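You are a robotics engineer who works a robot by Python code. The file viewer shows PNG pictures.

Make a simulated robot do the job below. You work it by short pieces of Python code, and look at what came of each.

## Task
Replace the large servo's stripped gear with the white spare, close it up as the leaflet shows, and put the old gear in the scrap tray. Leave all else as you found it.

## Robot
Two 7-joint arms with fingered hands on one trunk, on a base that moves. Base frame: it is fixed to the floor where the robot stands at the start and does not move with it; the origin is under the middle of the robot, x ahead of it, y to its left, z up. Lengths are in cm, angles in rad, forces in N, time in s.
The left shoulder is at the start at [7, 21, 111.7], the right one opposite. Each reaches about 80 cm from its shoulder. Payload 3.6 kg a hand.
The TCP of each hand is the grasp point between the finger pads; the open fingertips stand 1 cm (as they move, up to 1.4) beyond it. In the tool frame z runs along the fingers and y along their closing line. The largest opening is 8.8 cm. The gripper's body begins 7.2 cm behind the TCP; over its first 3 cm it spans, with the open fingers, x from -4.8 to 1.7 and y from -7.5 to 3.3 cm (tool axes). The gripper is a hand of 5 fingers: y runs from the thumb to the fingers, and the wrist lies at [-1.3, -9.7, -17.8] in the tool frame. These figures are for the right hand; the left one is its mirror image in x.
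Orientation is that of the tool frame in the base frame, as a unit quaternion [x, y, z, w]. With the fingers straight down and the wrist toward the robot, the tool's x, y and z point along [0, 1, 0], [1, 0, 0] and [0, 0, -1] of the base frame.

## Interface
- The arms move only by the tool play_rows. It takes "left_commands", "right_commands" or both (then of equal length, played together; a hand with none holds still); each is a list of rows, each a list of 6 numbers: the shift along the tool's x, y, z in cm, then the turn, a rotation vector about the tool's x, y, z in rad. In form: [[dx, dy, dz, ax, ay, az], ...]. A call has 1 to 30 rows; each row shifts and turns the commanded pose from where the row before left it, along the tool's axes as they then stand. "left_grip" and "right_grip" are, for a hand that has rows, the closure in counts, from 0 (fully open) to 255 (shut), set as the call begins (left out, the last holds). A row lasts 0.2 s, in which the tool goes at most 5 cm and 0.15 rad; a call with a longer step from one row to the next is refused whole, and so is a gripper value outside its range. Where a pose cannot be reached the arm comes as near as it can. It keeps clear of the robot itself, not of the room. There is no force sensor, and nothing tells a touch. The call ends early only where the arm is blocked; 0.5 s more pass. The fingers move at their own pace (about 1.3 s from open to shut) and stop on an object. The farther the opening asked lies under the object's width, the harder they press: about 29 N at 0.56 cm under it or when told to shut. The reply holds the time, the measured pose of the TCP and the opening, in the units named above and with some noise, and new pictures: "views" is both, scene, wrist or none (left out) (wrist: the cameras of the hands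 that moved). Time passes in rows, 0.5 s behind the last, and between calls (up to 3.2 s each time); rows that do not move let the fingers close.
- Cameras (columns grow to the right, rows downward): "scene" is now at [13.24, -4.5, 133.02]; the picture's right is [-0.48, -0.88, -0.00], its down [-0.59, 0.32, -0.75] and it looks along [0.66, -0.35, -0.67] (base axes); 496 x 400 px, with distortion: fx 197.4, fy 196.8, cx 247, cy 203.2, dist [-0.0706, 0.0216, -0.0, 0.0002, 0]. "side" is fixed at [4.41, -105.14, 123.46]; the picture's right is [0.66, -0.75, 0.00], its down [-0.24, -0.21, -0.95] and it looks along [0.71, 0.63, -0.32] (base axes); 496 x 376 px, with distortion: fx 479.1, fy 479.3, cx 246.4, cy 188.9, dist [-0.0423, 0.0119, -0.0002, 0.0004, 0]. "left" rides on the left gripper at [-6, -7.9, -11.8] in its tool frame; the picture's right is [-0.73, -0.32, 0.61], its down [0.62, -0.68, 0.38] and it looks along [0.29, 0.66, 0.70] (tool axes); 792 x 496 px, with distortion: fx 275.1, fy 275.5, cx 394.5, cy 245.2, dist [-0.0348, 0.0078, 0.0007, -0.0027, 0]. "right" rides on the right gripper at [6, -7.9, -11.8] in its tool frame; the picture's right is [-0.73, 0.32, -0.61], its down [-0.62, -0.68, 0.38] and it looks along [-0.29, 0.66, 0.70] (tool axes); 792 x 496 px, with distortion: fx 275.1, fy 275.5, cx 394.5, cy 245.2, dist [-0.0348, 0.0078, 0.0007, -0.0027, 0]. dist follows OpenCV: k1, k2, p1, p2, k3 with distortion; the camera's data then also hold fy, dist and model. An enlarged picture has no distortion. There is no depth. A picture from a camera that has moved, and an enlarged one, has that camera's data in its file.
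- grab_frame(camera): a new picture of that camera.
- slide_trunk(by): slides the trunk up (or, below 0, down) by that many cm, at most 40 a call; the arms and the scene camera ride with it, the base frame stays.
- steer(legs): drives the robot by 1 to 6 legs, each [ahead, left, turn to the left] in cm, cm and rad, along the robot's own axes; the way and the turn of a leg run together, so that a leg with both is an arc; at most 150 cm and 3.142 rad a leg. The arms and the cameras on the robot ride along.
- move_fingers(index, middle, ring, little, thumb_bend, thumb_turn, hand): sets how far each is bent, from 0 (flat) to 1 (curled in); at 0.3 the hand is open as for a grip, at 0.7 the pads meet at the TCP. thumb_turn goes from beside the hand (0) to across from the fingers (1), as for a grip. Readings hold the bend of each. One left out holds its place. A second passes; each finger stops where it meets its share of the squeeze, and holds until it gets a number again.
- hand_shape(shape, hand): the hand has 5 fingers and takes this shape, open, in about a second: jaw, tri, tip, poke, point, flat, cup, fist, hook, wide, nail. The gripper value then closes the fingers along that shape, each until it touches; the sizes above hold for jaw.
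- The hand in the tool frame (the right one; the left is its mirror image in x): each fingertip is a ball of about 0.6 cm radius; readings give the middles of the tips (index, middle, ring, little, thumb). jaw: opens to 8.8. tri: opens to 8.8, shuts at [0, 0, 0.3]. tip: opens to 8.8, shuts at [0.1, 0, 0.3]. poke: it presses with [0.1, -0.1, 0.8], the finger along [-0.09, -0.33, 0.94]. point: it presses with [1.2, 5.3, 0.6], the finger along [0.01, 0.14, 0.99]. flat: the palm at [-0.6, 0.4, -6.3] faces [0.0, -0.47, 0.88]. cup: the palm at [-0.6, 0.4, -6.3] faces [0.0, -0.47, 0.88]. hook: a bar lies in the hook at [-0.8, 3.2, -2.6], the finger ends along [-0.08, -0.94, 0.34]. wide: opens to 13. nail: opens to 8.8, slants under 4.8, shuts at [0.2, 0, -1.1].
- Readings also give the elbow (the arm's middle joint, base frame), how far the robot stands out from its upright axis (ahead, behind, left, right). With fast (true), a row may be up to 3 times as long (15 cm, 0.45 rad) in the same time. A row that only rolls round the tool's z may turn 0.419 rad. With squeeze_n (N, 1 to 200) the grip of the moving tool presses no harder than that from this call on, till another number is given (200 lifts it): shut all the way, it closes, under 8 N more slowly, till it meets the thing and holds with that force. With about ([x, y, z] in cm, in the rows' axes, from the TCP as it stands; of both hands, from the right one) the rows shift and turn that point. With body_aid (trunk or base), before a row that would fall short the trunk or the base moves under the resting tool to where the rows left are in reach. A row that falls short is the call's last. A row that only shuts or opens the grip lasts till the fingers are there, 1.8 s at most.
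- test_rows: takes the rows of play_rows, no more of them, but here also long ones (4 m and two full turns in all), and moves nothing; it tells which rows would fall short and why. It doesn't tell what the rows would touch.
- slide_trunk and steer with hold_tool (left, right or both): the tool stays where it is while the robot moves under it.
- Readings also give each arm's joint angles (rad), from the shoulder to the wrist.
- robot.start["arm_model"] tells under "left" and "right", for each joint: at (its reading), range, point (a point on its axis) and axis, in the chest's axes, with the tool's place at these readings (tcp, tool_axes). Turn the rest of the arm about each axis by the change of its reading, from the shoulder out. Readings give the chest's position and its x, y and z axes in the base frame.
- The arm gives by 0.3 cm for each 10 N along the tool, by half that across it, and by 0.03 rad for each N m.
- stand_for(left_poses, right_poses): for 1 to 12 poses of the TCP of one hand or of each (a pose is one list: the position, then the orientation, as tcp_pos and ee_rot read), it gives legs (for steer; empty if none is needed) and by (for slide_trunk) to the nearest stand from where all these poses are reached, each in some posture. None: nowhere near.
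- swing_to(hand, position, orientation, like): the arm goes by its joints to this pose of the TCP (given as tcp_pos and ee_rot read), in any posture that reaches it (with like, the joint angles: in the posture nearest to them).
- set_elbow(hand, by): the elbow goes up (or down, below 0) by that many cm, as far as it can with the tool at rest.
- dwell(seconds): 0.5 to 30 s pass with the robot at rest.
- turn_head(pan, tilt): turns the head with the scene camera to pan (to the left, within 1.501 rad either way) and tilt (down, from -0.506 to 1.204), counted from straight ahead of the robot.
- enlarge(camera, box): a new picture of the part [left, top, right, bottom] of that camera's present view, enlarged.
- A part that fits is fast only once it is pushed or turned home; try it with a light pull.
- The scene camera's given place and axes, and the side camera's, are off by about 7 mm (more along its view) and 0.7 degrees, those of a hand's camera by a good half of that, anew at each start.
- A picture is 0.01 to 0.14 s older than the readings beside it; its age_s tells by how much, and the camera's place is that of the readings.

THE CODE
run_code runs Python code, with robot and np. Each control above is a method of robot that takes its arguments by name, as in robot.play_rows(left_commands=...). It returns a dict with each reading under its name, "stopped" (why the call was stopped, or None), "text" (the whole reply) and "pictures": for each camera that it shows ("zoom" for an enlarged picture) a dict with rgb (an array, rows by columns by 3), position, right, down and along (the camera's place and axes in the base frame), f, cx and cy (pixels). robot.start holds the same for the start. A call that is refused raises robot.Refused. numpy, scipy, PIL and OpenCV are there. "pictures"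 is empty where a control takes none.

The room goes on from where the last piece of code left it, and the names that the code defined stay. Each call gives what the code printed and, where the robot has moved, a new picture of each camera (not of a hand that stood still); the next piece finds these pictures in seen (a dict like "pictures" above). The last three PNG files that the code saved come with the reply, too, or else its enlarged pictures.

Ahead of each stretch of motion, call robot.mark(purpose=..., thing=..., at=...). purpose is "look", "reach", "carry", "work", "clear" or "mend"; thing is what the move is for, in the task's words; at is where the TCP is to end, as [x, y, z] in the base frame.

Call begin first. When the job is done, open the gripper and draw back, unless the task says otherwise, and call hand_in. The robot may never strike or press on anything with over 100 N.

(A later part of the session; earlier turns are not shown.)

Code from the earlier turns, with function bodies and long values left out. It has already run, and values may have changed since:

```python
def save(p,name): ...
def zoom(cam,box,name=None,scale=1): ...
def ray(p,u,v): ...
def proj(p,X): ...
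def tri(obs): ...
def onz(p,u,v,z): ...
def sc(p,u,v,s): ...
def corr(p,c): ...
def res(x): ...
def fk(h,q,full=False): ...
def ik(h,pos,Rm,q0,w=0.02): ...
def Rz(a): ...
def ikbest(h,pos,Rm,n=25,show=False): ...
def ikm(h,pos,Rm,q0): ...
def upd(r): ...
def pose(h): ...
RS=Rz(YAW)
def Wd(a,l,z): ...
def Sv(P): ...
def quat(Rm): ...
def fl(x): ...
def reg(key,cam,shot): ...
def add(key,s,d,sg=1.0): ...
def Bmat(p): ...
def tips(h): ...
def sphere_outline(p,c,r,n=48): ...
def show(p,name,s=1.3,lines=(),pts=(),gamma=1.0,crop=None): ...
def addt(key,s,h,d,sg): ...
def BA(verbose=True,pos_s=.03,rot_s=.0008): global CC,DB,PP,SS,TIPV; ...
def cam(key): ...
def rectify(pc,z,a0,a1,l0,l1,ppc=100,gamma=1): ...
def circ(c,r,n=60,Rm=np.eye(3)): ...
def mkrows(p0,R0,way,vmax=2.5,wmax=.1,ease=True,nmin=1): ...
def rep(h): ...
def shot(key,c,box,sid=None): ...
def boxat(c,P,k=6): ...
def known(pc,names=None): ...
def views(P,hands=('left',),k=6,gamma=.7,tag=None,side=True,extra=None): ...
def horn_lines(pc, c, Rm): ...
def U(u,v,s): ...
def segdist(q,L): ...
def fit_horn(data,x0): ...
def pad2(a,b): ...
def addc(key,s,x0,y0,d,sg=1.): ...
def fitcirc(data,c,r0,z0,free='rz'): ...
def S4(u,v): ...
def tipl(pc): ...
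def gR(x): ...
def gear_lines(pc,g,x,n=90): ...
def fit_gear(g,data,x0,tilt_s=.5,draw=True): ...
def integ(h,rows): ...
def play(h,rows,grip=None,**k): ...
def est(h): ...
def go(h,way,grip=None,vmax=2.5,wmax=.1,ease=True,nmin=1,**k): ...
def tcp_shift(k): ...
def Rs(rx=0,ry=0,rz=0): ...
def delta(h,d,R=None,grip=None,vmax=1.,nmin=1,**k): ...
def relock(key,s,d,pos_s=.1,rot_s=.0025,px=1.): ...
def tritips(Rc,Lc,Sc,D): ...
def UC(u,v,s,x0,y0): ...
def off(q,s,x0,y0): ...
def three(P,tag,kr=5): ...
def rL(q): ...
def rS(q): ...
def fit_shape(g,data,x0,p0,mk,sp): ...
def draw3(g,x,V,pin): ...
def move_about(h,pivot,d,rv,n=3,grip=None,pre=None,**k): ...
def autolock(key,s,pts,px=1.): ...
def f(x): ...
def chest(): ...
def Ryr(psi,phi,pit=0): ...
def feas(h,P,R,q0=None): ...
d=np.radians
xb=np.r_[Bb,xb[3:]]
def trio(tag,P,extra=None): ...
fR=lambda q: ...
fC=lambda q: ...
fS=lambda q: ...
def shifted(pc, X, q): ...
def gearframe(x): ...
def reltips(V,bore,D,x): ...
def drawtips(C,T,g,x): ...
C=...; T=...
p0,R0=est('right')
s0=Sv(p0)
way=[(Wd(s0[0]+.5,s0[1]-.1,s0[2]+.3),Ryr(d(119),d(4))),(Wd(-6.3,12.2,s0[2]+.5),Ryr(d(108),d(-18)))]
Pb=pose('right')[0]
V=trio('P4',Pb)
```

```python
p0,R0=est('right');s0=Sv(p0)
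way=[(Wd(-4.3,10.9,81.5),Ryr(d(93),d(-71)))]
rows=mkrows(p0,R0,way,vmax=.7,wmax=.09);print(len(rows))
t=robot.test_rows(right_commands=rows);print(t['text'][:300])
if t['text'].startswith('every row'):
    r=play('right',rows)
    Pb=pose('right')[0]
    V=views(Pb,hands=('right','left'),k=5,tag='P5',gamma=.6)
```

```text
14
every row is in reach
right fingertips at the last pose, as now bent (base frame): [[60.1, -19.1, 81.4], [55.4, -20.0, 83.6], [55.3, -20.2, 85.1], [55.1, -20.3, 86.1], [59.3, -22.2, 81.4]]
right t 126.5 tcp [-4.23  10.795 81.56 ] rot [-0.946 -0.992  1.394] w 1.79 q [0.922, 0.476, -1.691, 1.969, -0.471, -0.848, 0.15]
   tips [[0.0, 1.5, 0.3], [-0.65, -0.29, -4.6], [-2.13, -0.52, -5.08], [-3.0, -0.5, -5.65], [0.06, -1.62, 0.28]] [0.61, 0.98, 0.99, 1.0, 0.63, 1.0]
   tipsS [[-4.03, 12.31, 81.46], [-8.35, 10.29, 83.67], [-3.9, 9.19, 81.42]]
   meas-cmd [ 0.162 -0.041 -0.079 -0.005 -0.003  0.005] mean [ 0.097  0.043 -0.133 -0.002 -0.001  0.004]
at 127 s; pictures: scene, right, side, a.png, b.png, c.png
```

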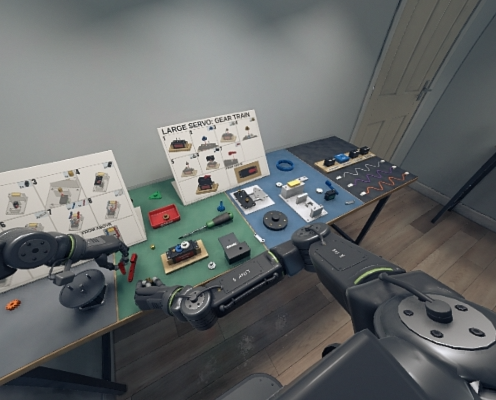

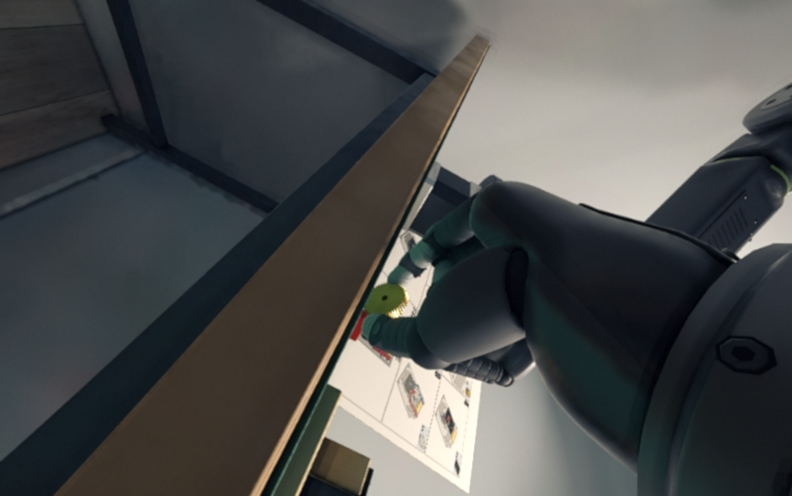

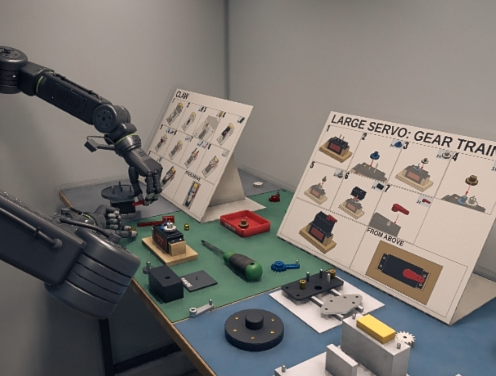

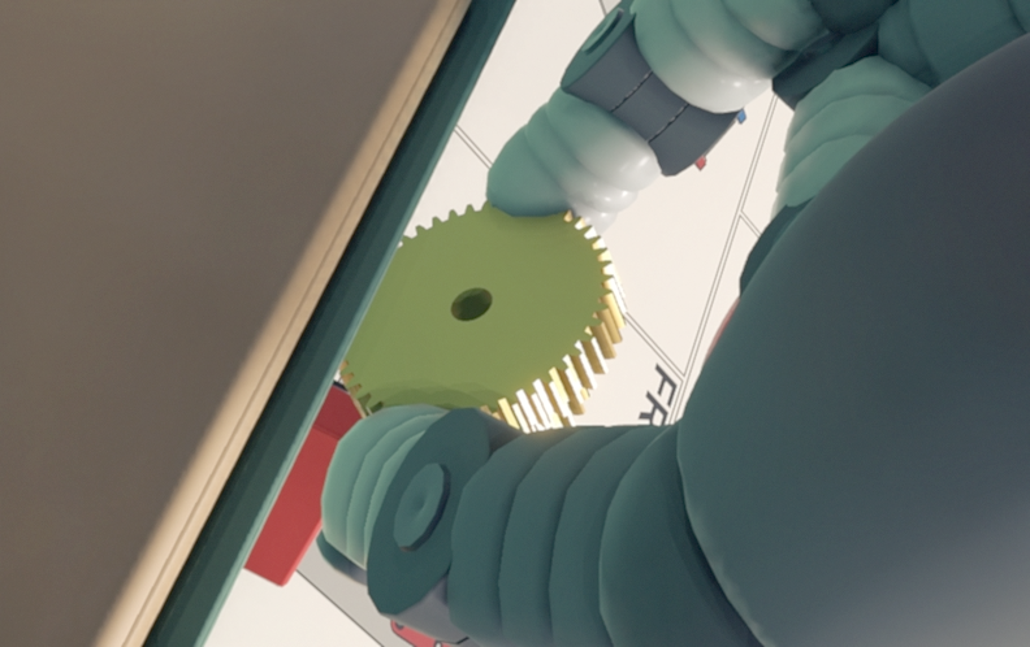

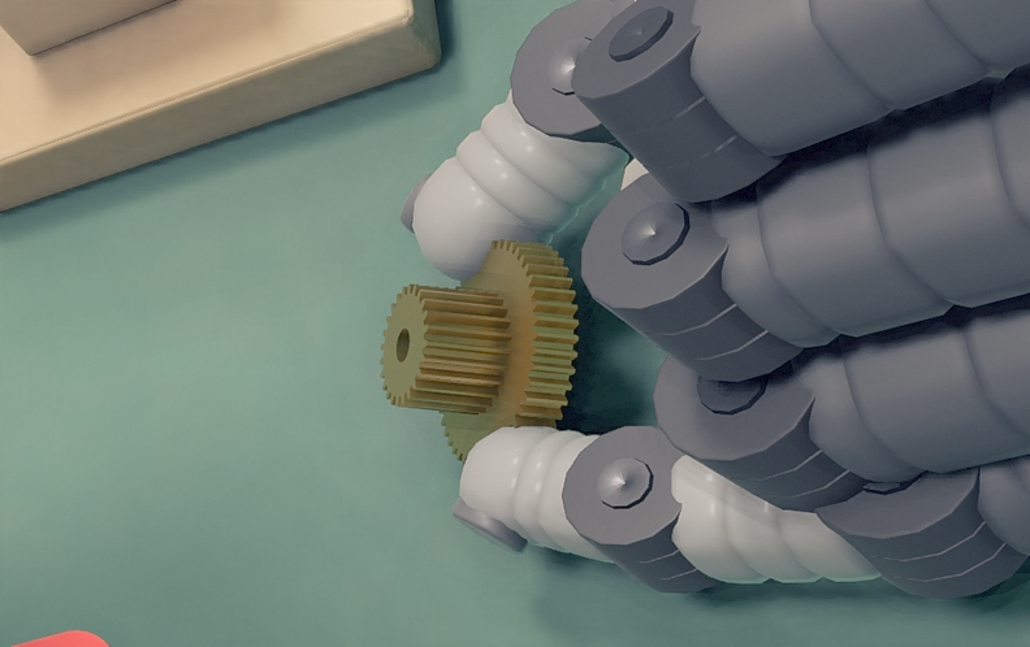

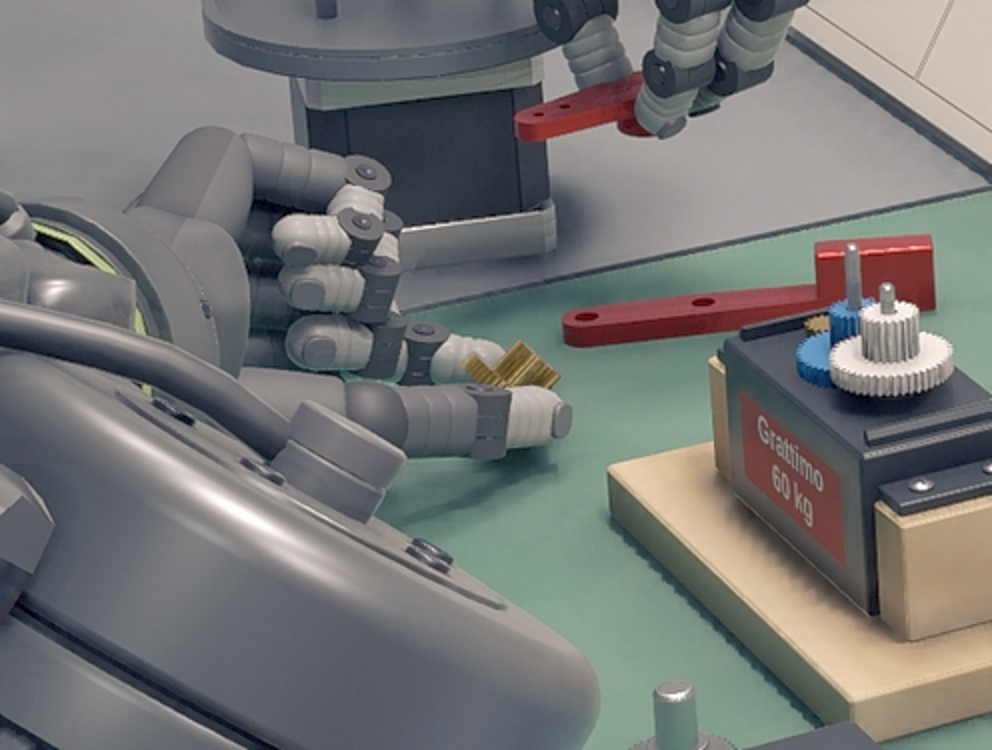

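```python
Lc,Rc,Sc=V['left'],V['right'],V['side']
x5=fit_gear('brass',[(Lc,1.3,{'c':(402,344),'top':[(412,285),(388,325),(381,360),(392,402),(424,300),(421,350),(412,392)],'wb':[(578,320),(572,280),(548,245),(574,375),(566,410)],'wt':[(533,310),(534,360),(520,410),(515,262),(443,430)]}),
  (Sc,2,{'top':[(520,341),(560,375),(540,357)],'wb':[(464,364)]})],np.array([-4.2,10.75,81.3,0,.8]),tilt_s=5)
P=Sv(Wd(*x5[:3])+circ([0,0,0],1.2,90)@gR(x5).T);print('lowest',P[P[:,2].argmin()],'el',90-np.degrees(np.linalg.norm(x5[3:])))
show(Rc,'c.png',1.3,gamma=.6,lines=gear_lines(Rc,'brass',x5).values())
```

```text
brass bottom [-4.201 10.904 81.019] tilt about a,l [0.018 0.883] rms 1.02 sd [0.021 0.041 0.055 0.027 0.013]
lowest [-3.44  10.913 80.091] el 39.40454323119304
at 127 s; pictures: a.png, b.png, c.png
```

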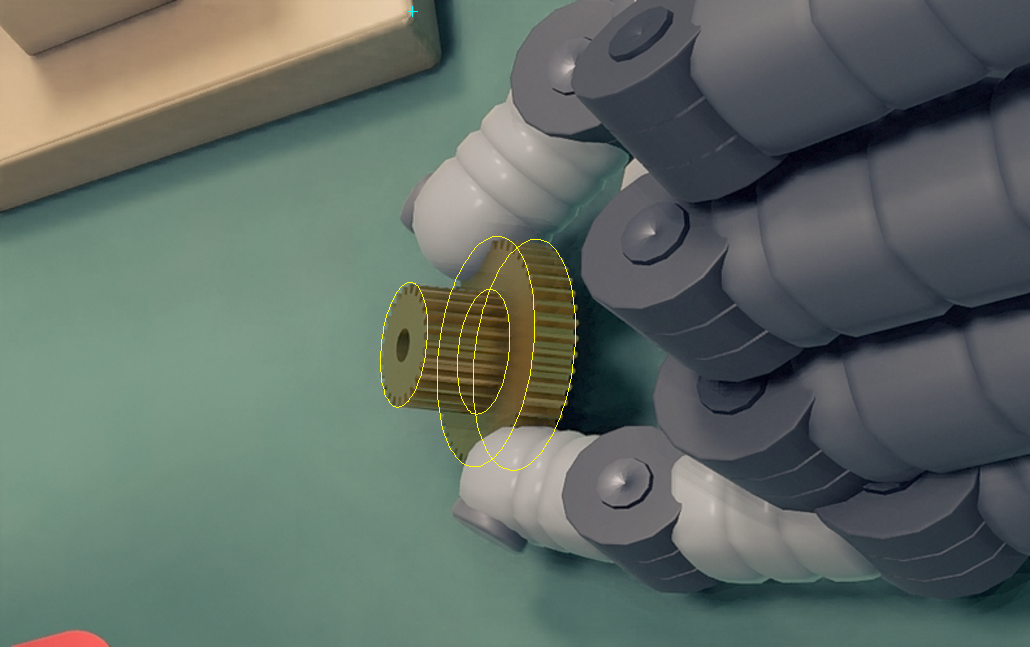

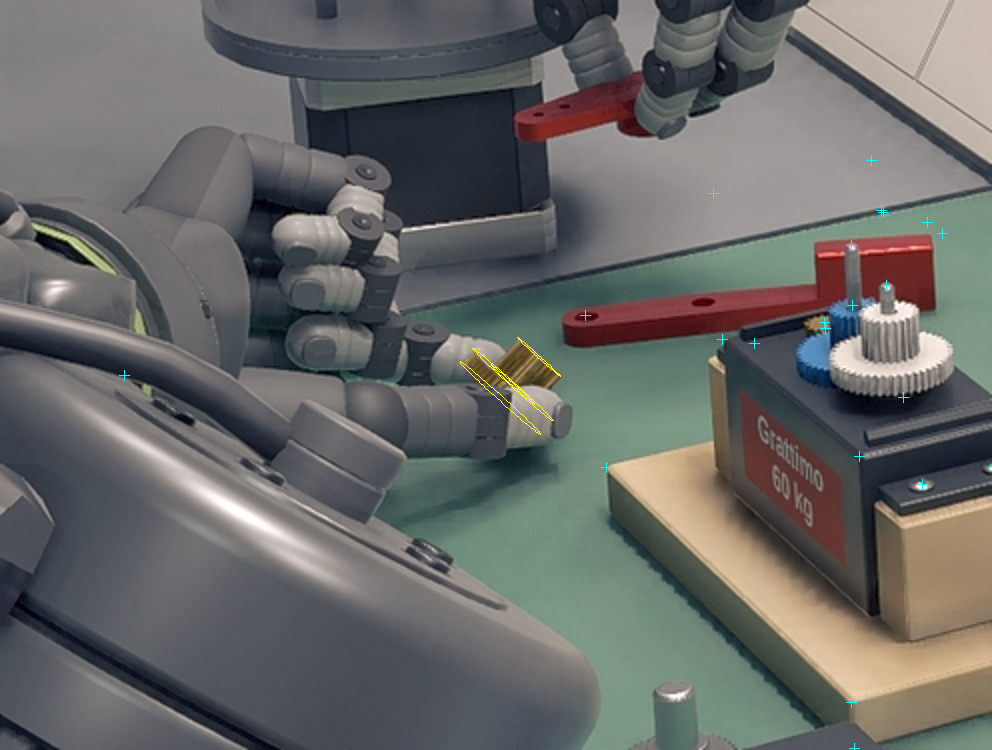

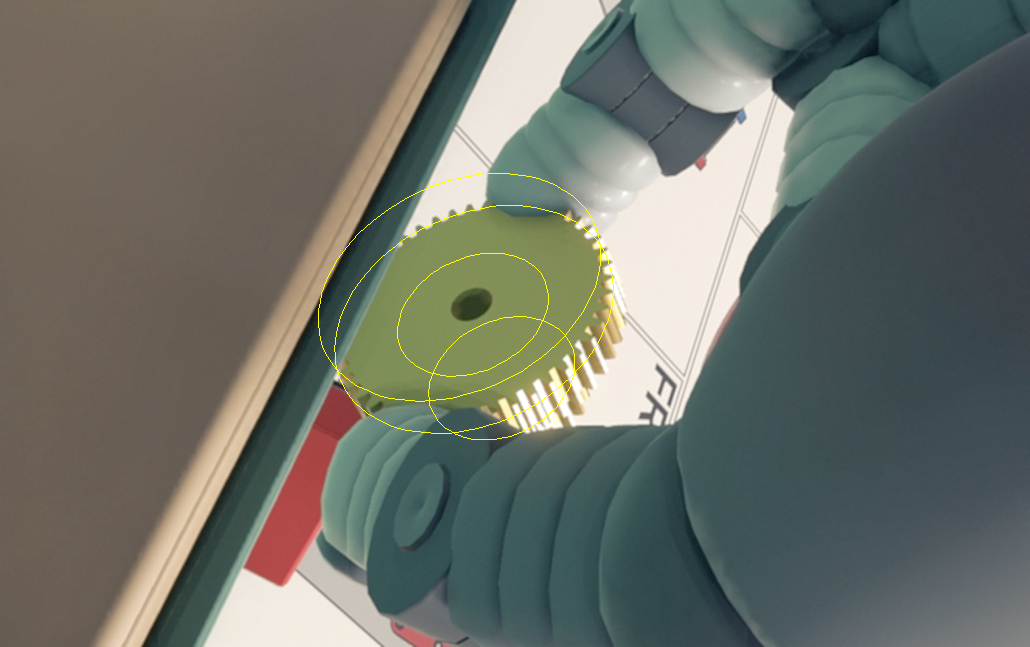

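```python
r=move_about('right',Wd(*x5[:3]),(0,0,-.29),(0,-.10,0),n=3)
r=play('right',[[0]*6]*3,grip=140)
V=views(Wd(-4.5,10.9,80.5),hands=('right','left'),k=5,tag='P6',gamma=.6)
```

```text
right t 127.5 tcp [-4.337 10.807 81.24 ] rot [-1.022 -1.066  1.355] w 1.74 q [0.867, 0.469, -1.688, 1.934, -0.637, -0.846, 0.171]
   tips [[0.03, 1.56, 0.29], [-0.65, -0.29, -4.6], [-2.13, -0.52, -5.08], [-3.0, -0.5, -5.65], [0.03, -1.64, 0.32]] [0.61, 0.98, 0.99, 1.0, 0.63, 1.0]
   tipsS [[-4.14, 12.38, 81.13], [-8.65, 10.31, 82.93], [-3.95, 9.18, 81.15]]
   meas-cmd [ 0.109 -0.03  -0.103 -0.003 -0.001  0.002] mean [ 0.099  0.034 -0.13  -0.002 -0.001  0.003]
right t 129.3 tcp [-4.362 10.863 81.12 ] rot [-1.022 -1.066  1.355] w 3.91 q [0.864, 0.468, -1.689, 1.934, -0.641, -0.846, 0.173]
   tips [[0.06, 2.62, 0.3], [-0.7, -0.27, -3.97], [-2.08, -0.58, -4.74], [-3.13, -0.64, -5.19], [0.03, -2.7, 0.28]] [0.52, 0.93, 0.95, 0.97, 0.53, 1.0]
   tipsS [[-4.22, 13.49, 80.98], [-8.05, 10.42, 82.71], [-3.96, 8.18, 81.04]]
   meas-cmd [ 0.084  0.025 -0.223 -0.003 -0.001  0.002] mean [ 0.084  0.033 -0.141 -0.002 -0.001  0.003]
at 129 s; pictures: scene, right, side, a.png, b.png, c.png
```

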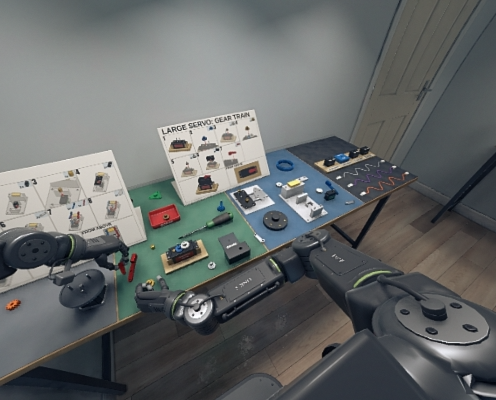

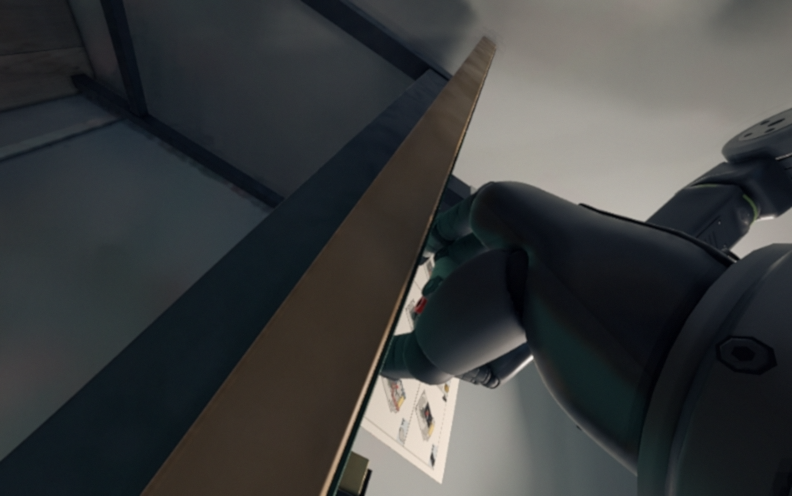

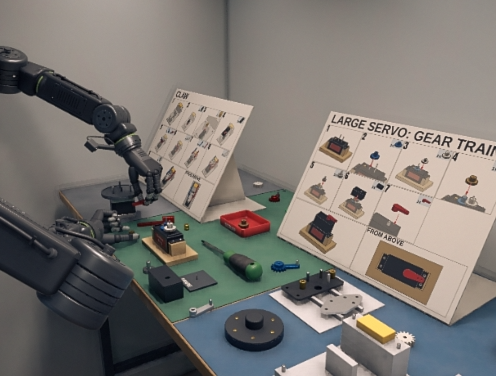

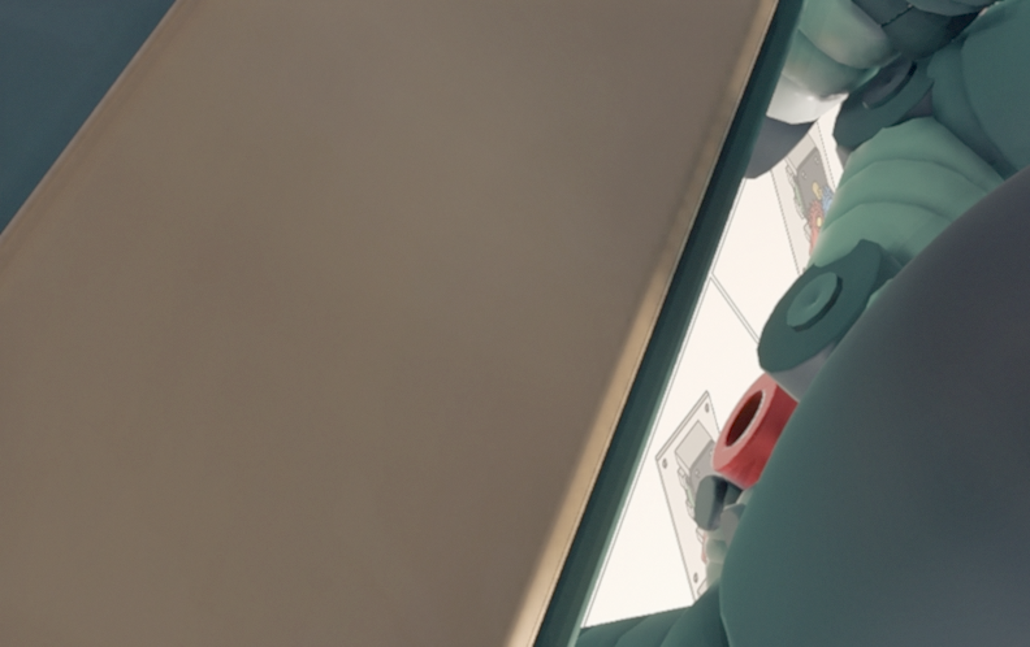

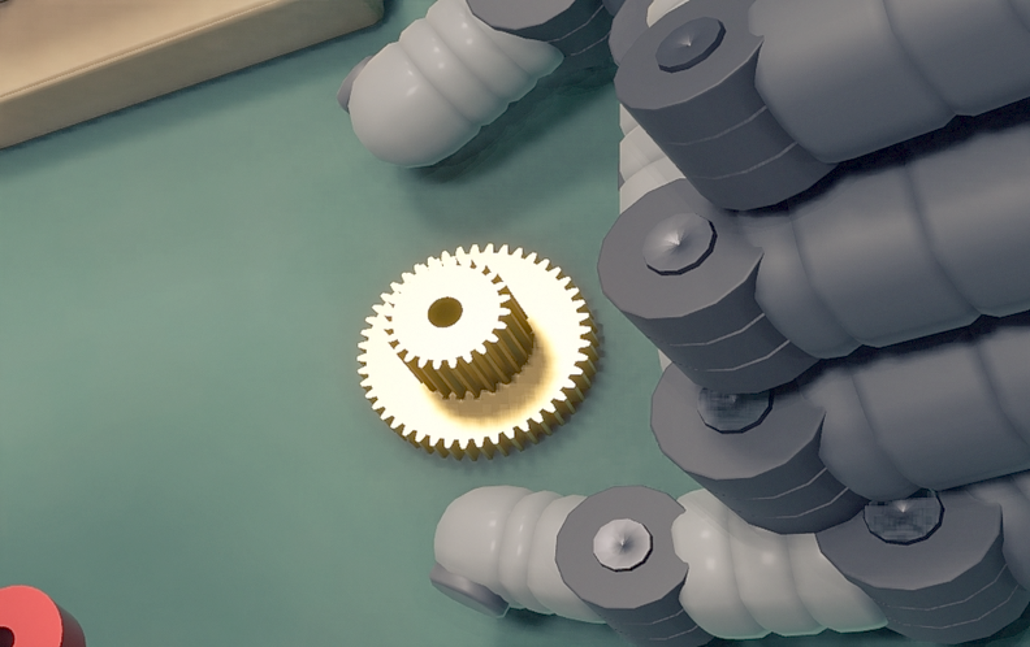

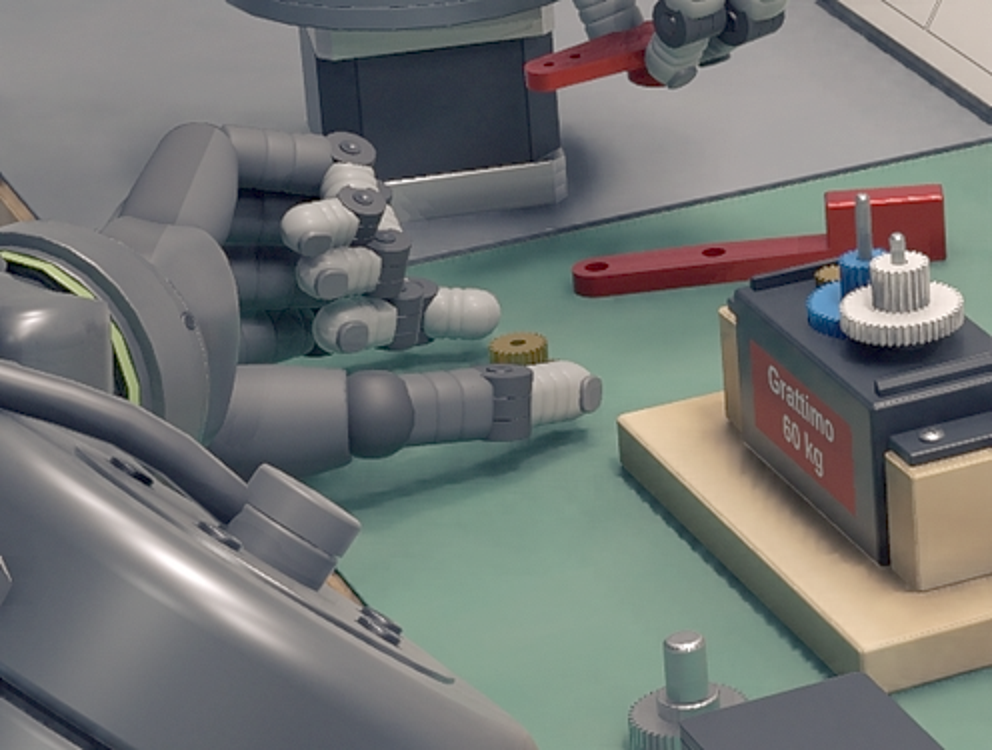

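```python
Pb=Wd(-4.6,10.9,80.9)
def trioL(tag,P,extra=None):
    o={}
    o['left']=pc=shot(tag+'left','left',boxat('left',P,6));show(pc,'a.png',1.3,gamma=1.,lines=extra(pc) if extra else ())
    o['scene']=pc=shot(tag+'scene','scene',boxat('scene',P,6));show(pc,'b.png',3,gamma=.6,crop=(90,60,410,330),lines=extra(pc) if extra else ())
    o['side']=pc=shot(tag+'side','side',boxat('side',P,6));show(pc,'c.png',5,gamma=.6,crop=(150,110,350,260),lines=extra(pc) if extra else ())
    return o
V=trioL('P7',Pb)
```

```text
at 129 s; pictures: a.png, b.png, c.png
```

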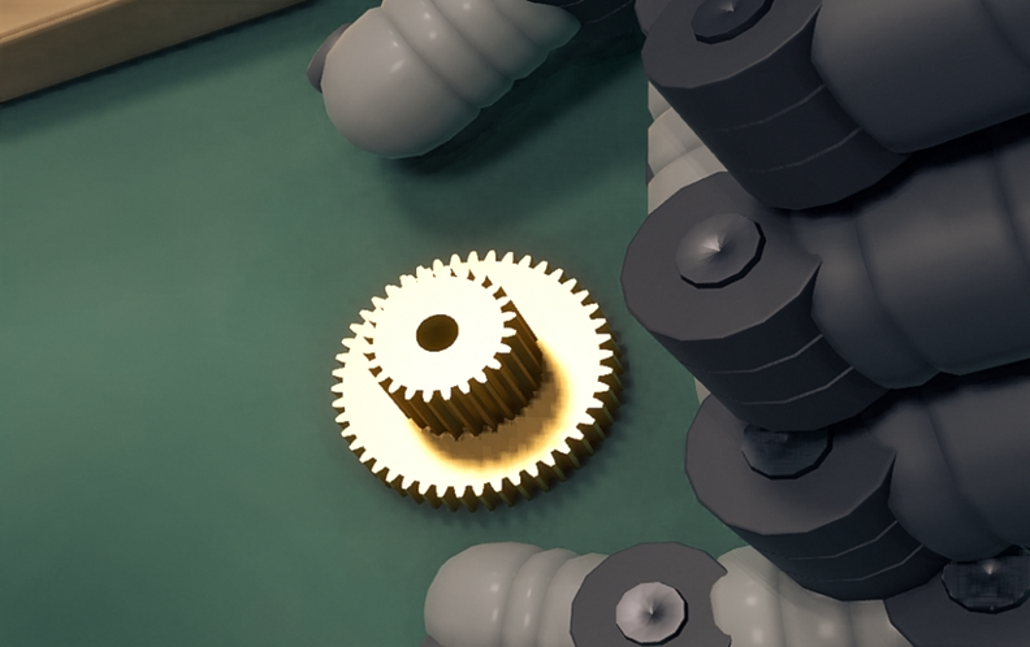

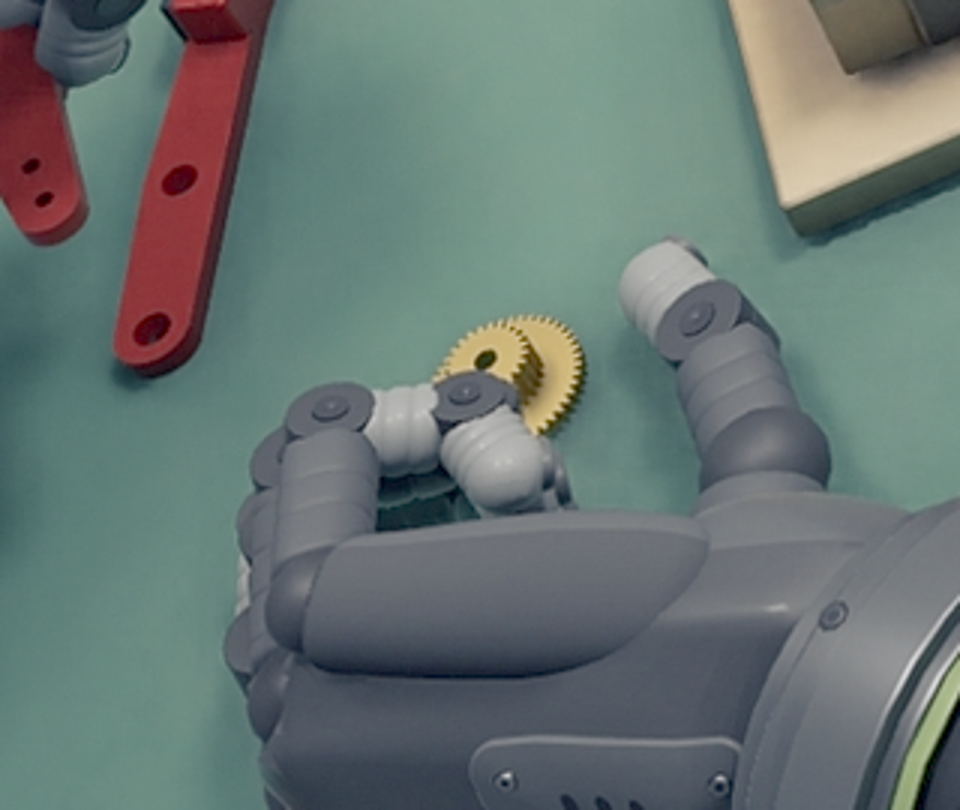

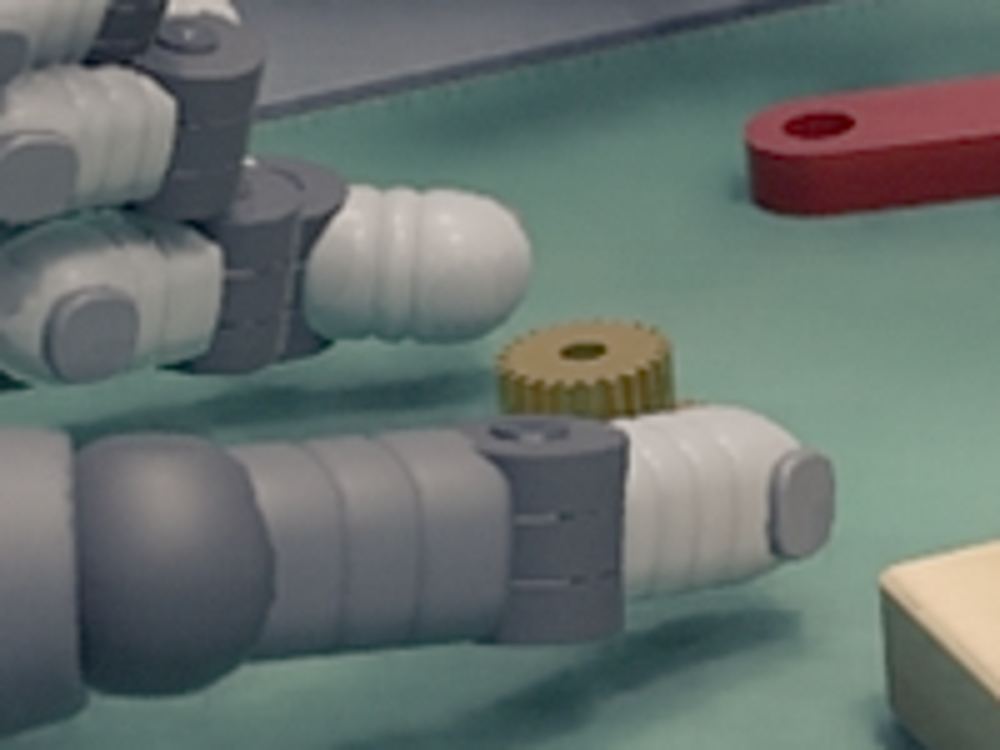

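```python
Lc,Cc,Sc=V['left'],V['scene'],V['side']
G,e=tri([(Lc,)+fR((437,332)),(Cc,)+fC((486,359)),(Sc,)+fS((583,351))]);print('top',Sv(G),e)
C=[shifted(Lc,G,fR((437,332))),shifted(Cc,G,fC((486,359))),shifted(Sc,G,fS((583,351)))]
Ti,e=tri([(C[0],)+fR((494,611)),(C[2],)+fS((454,266))]);print('index',Sv(Ti)-Sv(G),e)
Tt,e=tri([(C[0],)+fR((394,86)),(C[1],)+fC((666,290)),(C[2],)+fS((722,496))]);print('thumb',Sv(Tt)-Sv(G),e)
print(Sv(tips('right'))[[0,4]]-Sv(G))
xg=np.r_[Sv(G)-[0,0,1.23],0,0]
drawtips(C,{'index':Sv(Ti),'thumb':Sv(Tt)},'brass',xg)
```

```text
top [-4.034 10.891 81.109] [0.023 0.026 0.015]
index [-0.112  2.522 -0.194] [0.018 0.018]
thumb [ 0.067 -2.713 -0.2  ] [0.055 0.074 0.03 ]
[[-0.183  2.602 -0.134]
 [ 0.073 -2.712 -0.064]]
at 129 s; pictures: a.png, b.png, c.png
```

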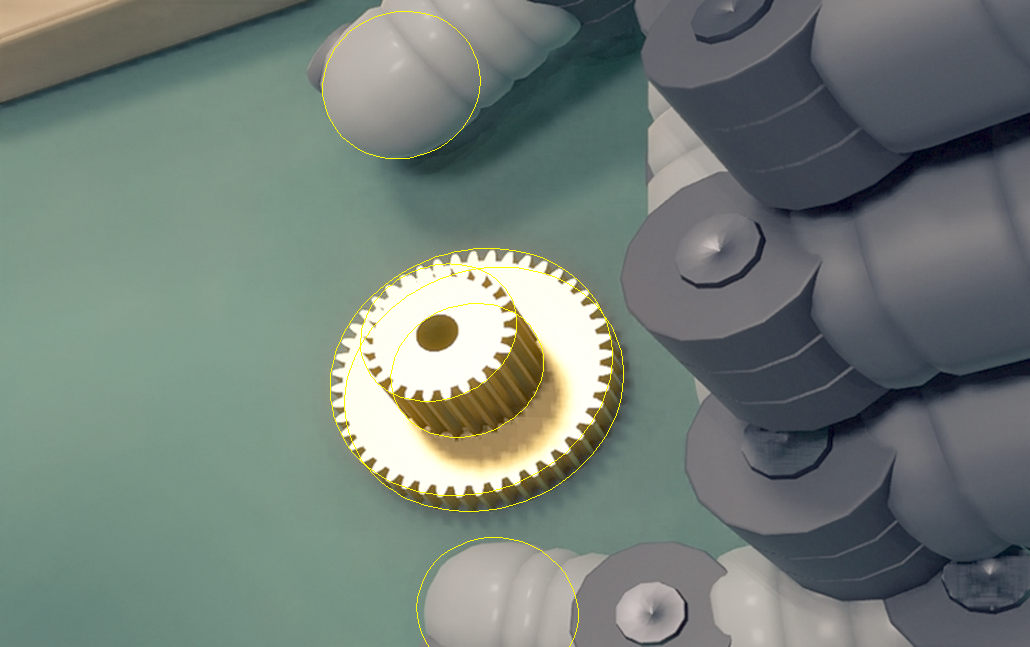

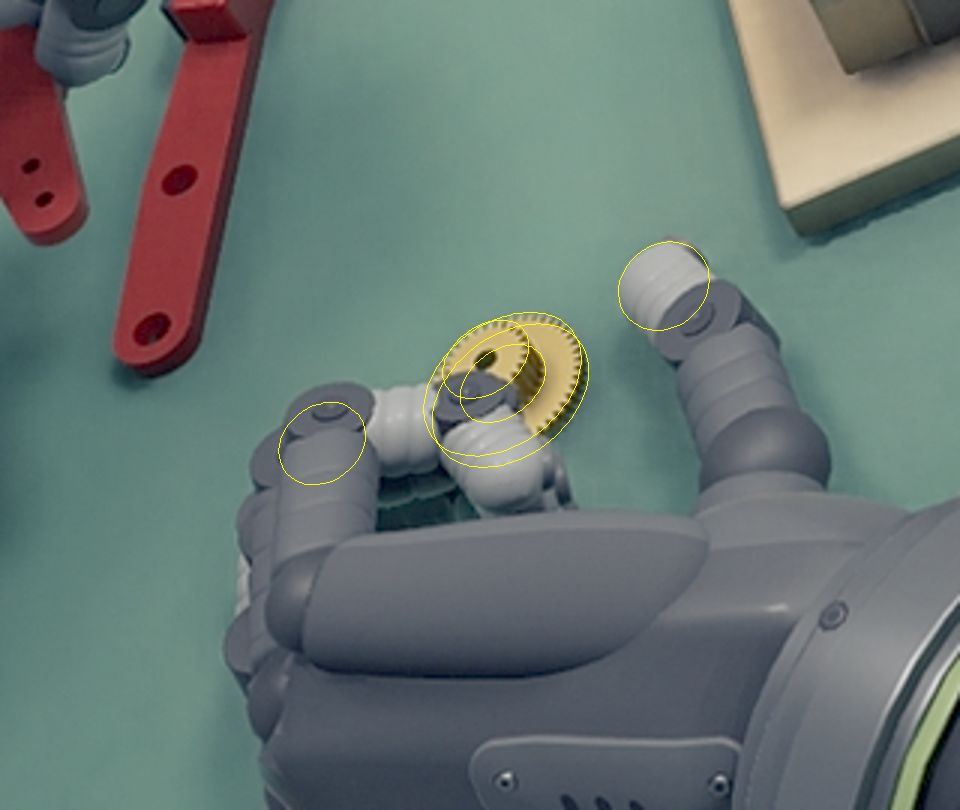

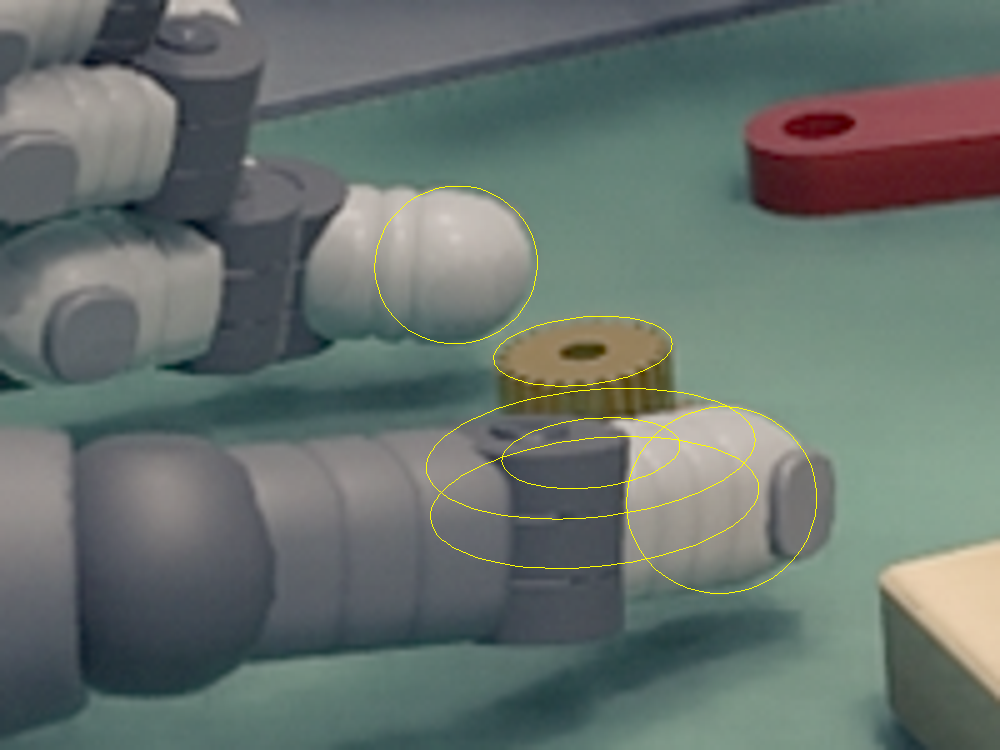

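```python
robot.mark(purpose='reach',thing='brass gear',at=fl(pose('right')[0]+RS@np.array([.07,.1,0])))
p,R=est('right')
rows=mkrows(p,R,[(p+RS@np.array([.07,.1,.0]),R)],nmin=1)+[[0]*6]*7
r=play('right',rows,grip=255,squeeze_n=4)
V=trioL('P8',Pb+RS@np.array([.5,0,0]))
```

```text
right t 131.3 tcp [-4.124 11.053 81.19 ] rot [-1.022 -1.066  1.355] w 0.58 q [0.867, 0.466, -1.688, 1.929, -0.637, -0.845, 0.171]
   tips [[0.05, 0.93, 0.4], [-0.68, -0.28, -4.45], [-2.07, -0.59, -5.03], [-2.97, -0.63, -5.61], [-0.08, -1.0, 0.25]] [0.66, 0.97, 0.98, 1.0, 0.67, 1.0]
   tipsS [[-3.79, 12.0, 81.04], [-8.28, 10.57, 82.87], [-3.81, 10.07, 81.22]]
   meas-cmd [ 0.252  0.115 -0.153 -0.003 -0.001  0.002] mean [ 0.101  0.046 -0.157 -0.002 -0.001  0.003]
at 131 s; pictures: scene, right, side, a.png, b.png, c.png
```

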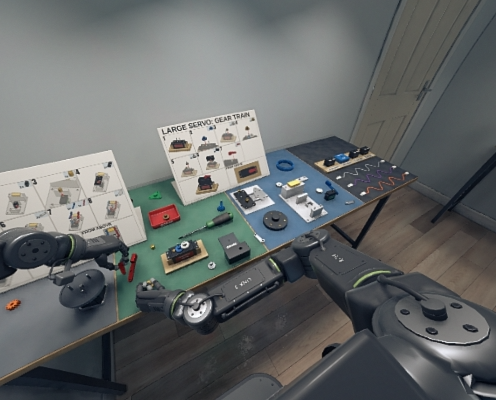

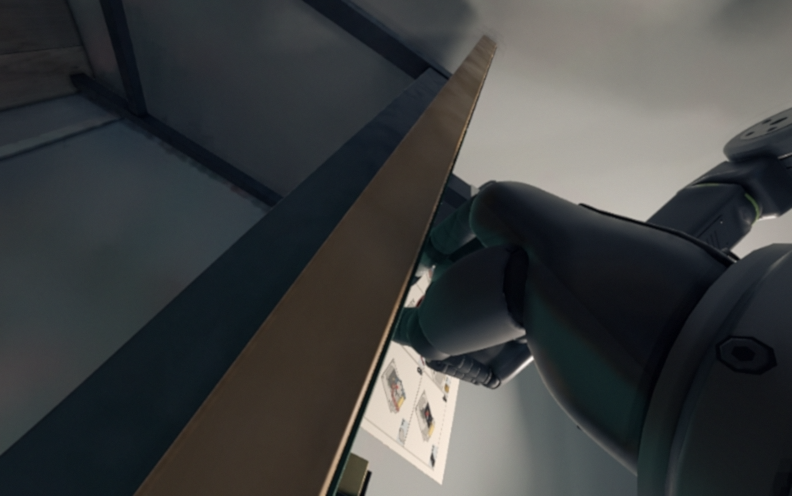

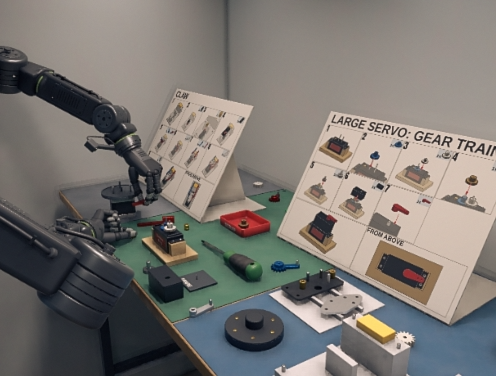

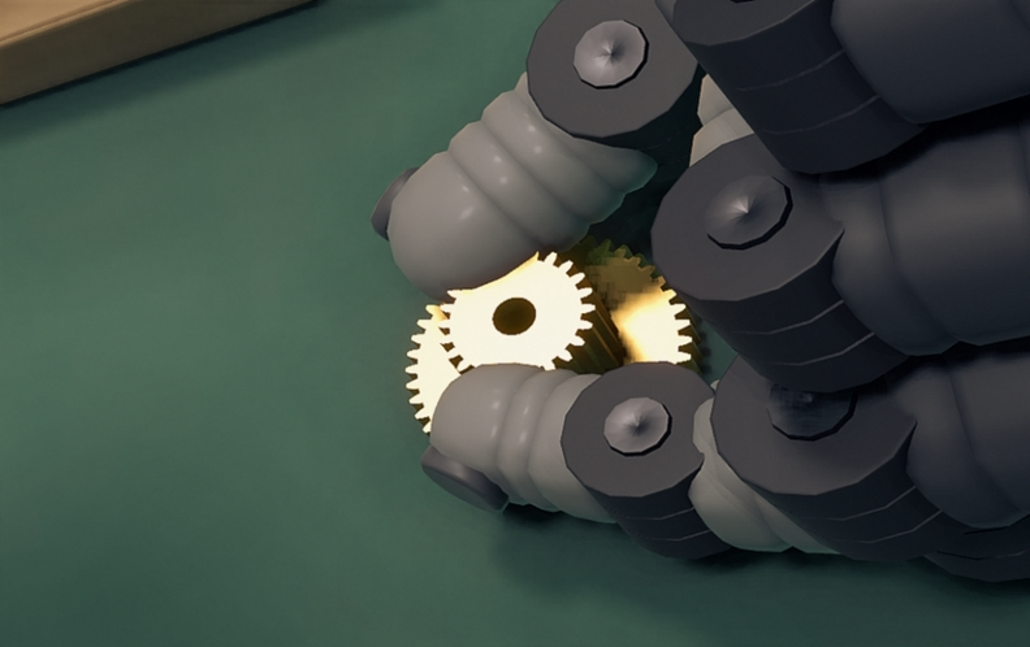

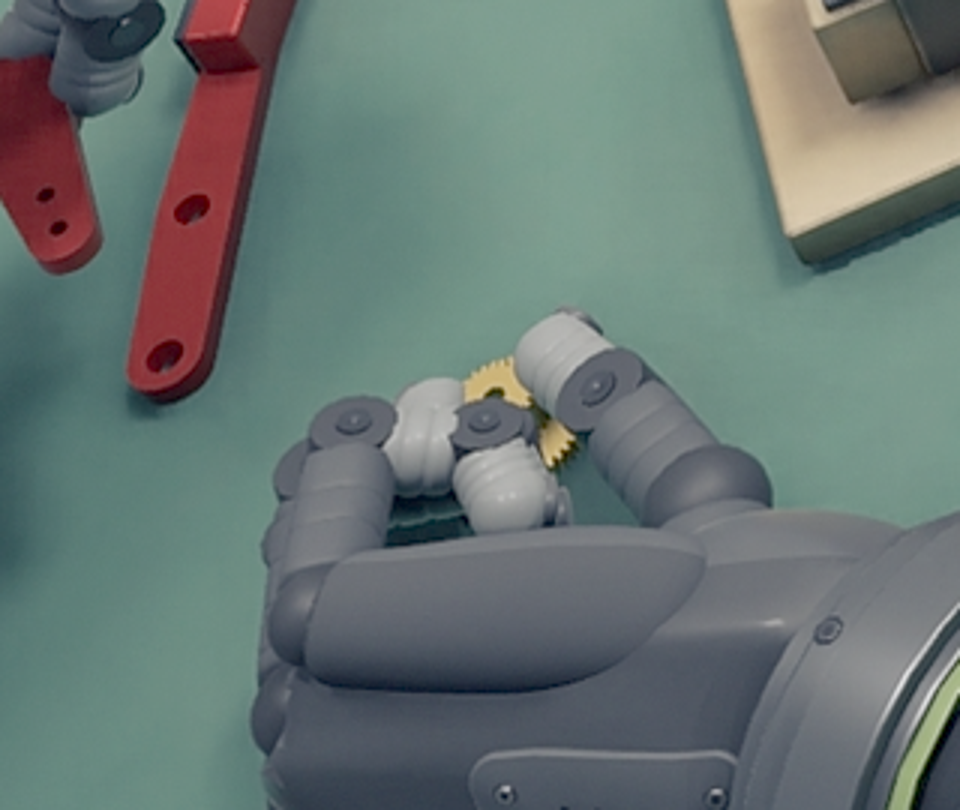

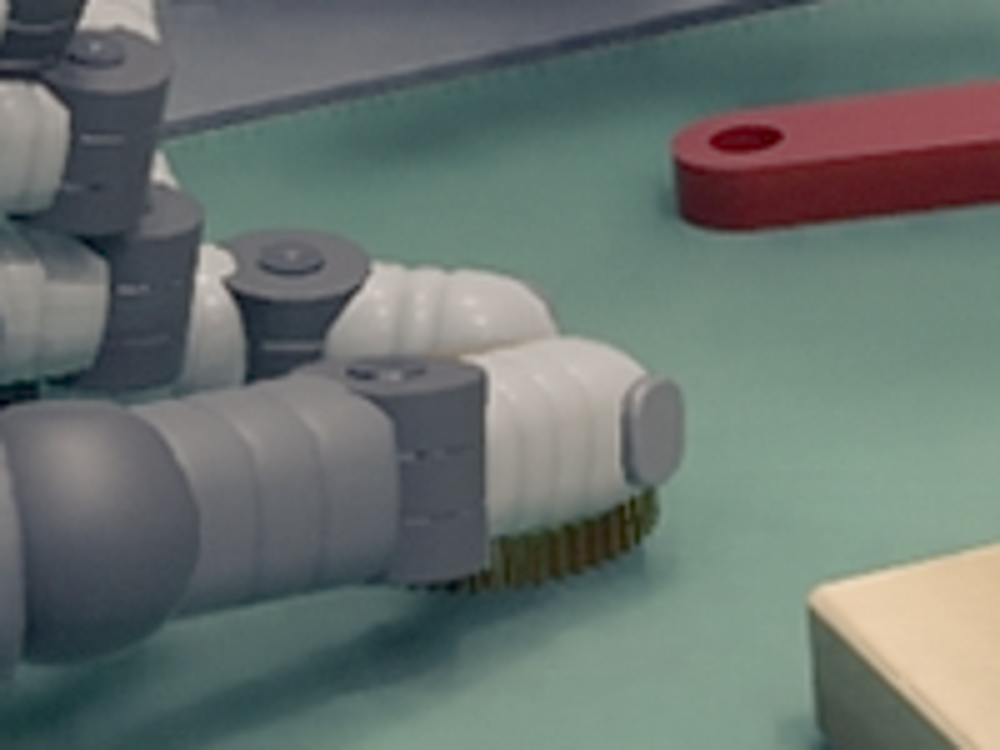

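```python
robot.mark(purpose='carry',thing='brass gear',at=fl(Wd(-.3,.3,87.8)))
r=delta('right',(0,0,1.2),vmax=.4)
Pb=pose('right')[0]+[0,0,-.5]
V=trioL('P9',Pb)
pc=shot('P9right','right',boxat('right',Pb,5));show(pc,'b.png',1.3,gamma=.6)
```

```text
right t 132.5 tcp [-4.186 10.901 82.38 ] rot [-1.022 -1.069  1.354] w 0.55 q [0.906, 0.468, -1.7, 1.962, -0.595, -0.871, 0.161]
   tips [[0.05, 0.93, 0.4], [-0.7, -0.3, -4.64], [-2.1, -0.54, -5.25], [-2.98, -0.6, -5.68], [-0.08, -1.0, 0.25]] [0.66, 0.98, 0.99, 1.0, 0.68, 1.0]
   tipsS [[-3.86, 11.85, 82.24], [-8.53, 10.38, 84.12], [-3.87, 9.92, 82.41]]
   meas-cmd [ 0.188 -0.034 -0.164 -0.001 -0.004  0.003] mean [ 0.12   0.037 -0.153 -0.002 -0.002  0.003]
at 133 s; pictures: scene, right, side, a.png, c.png, b.png
```

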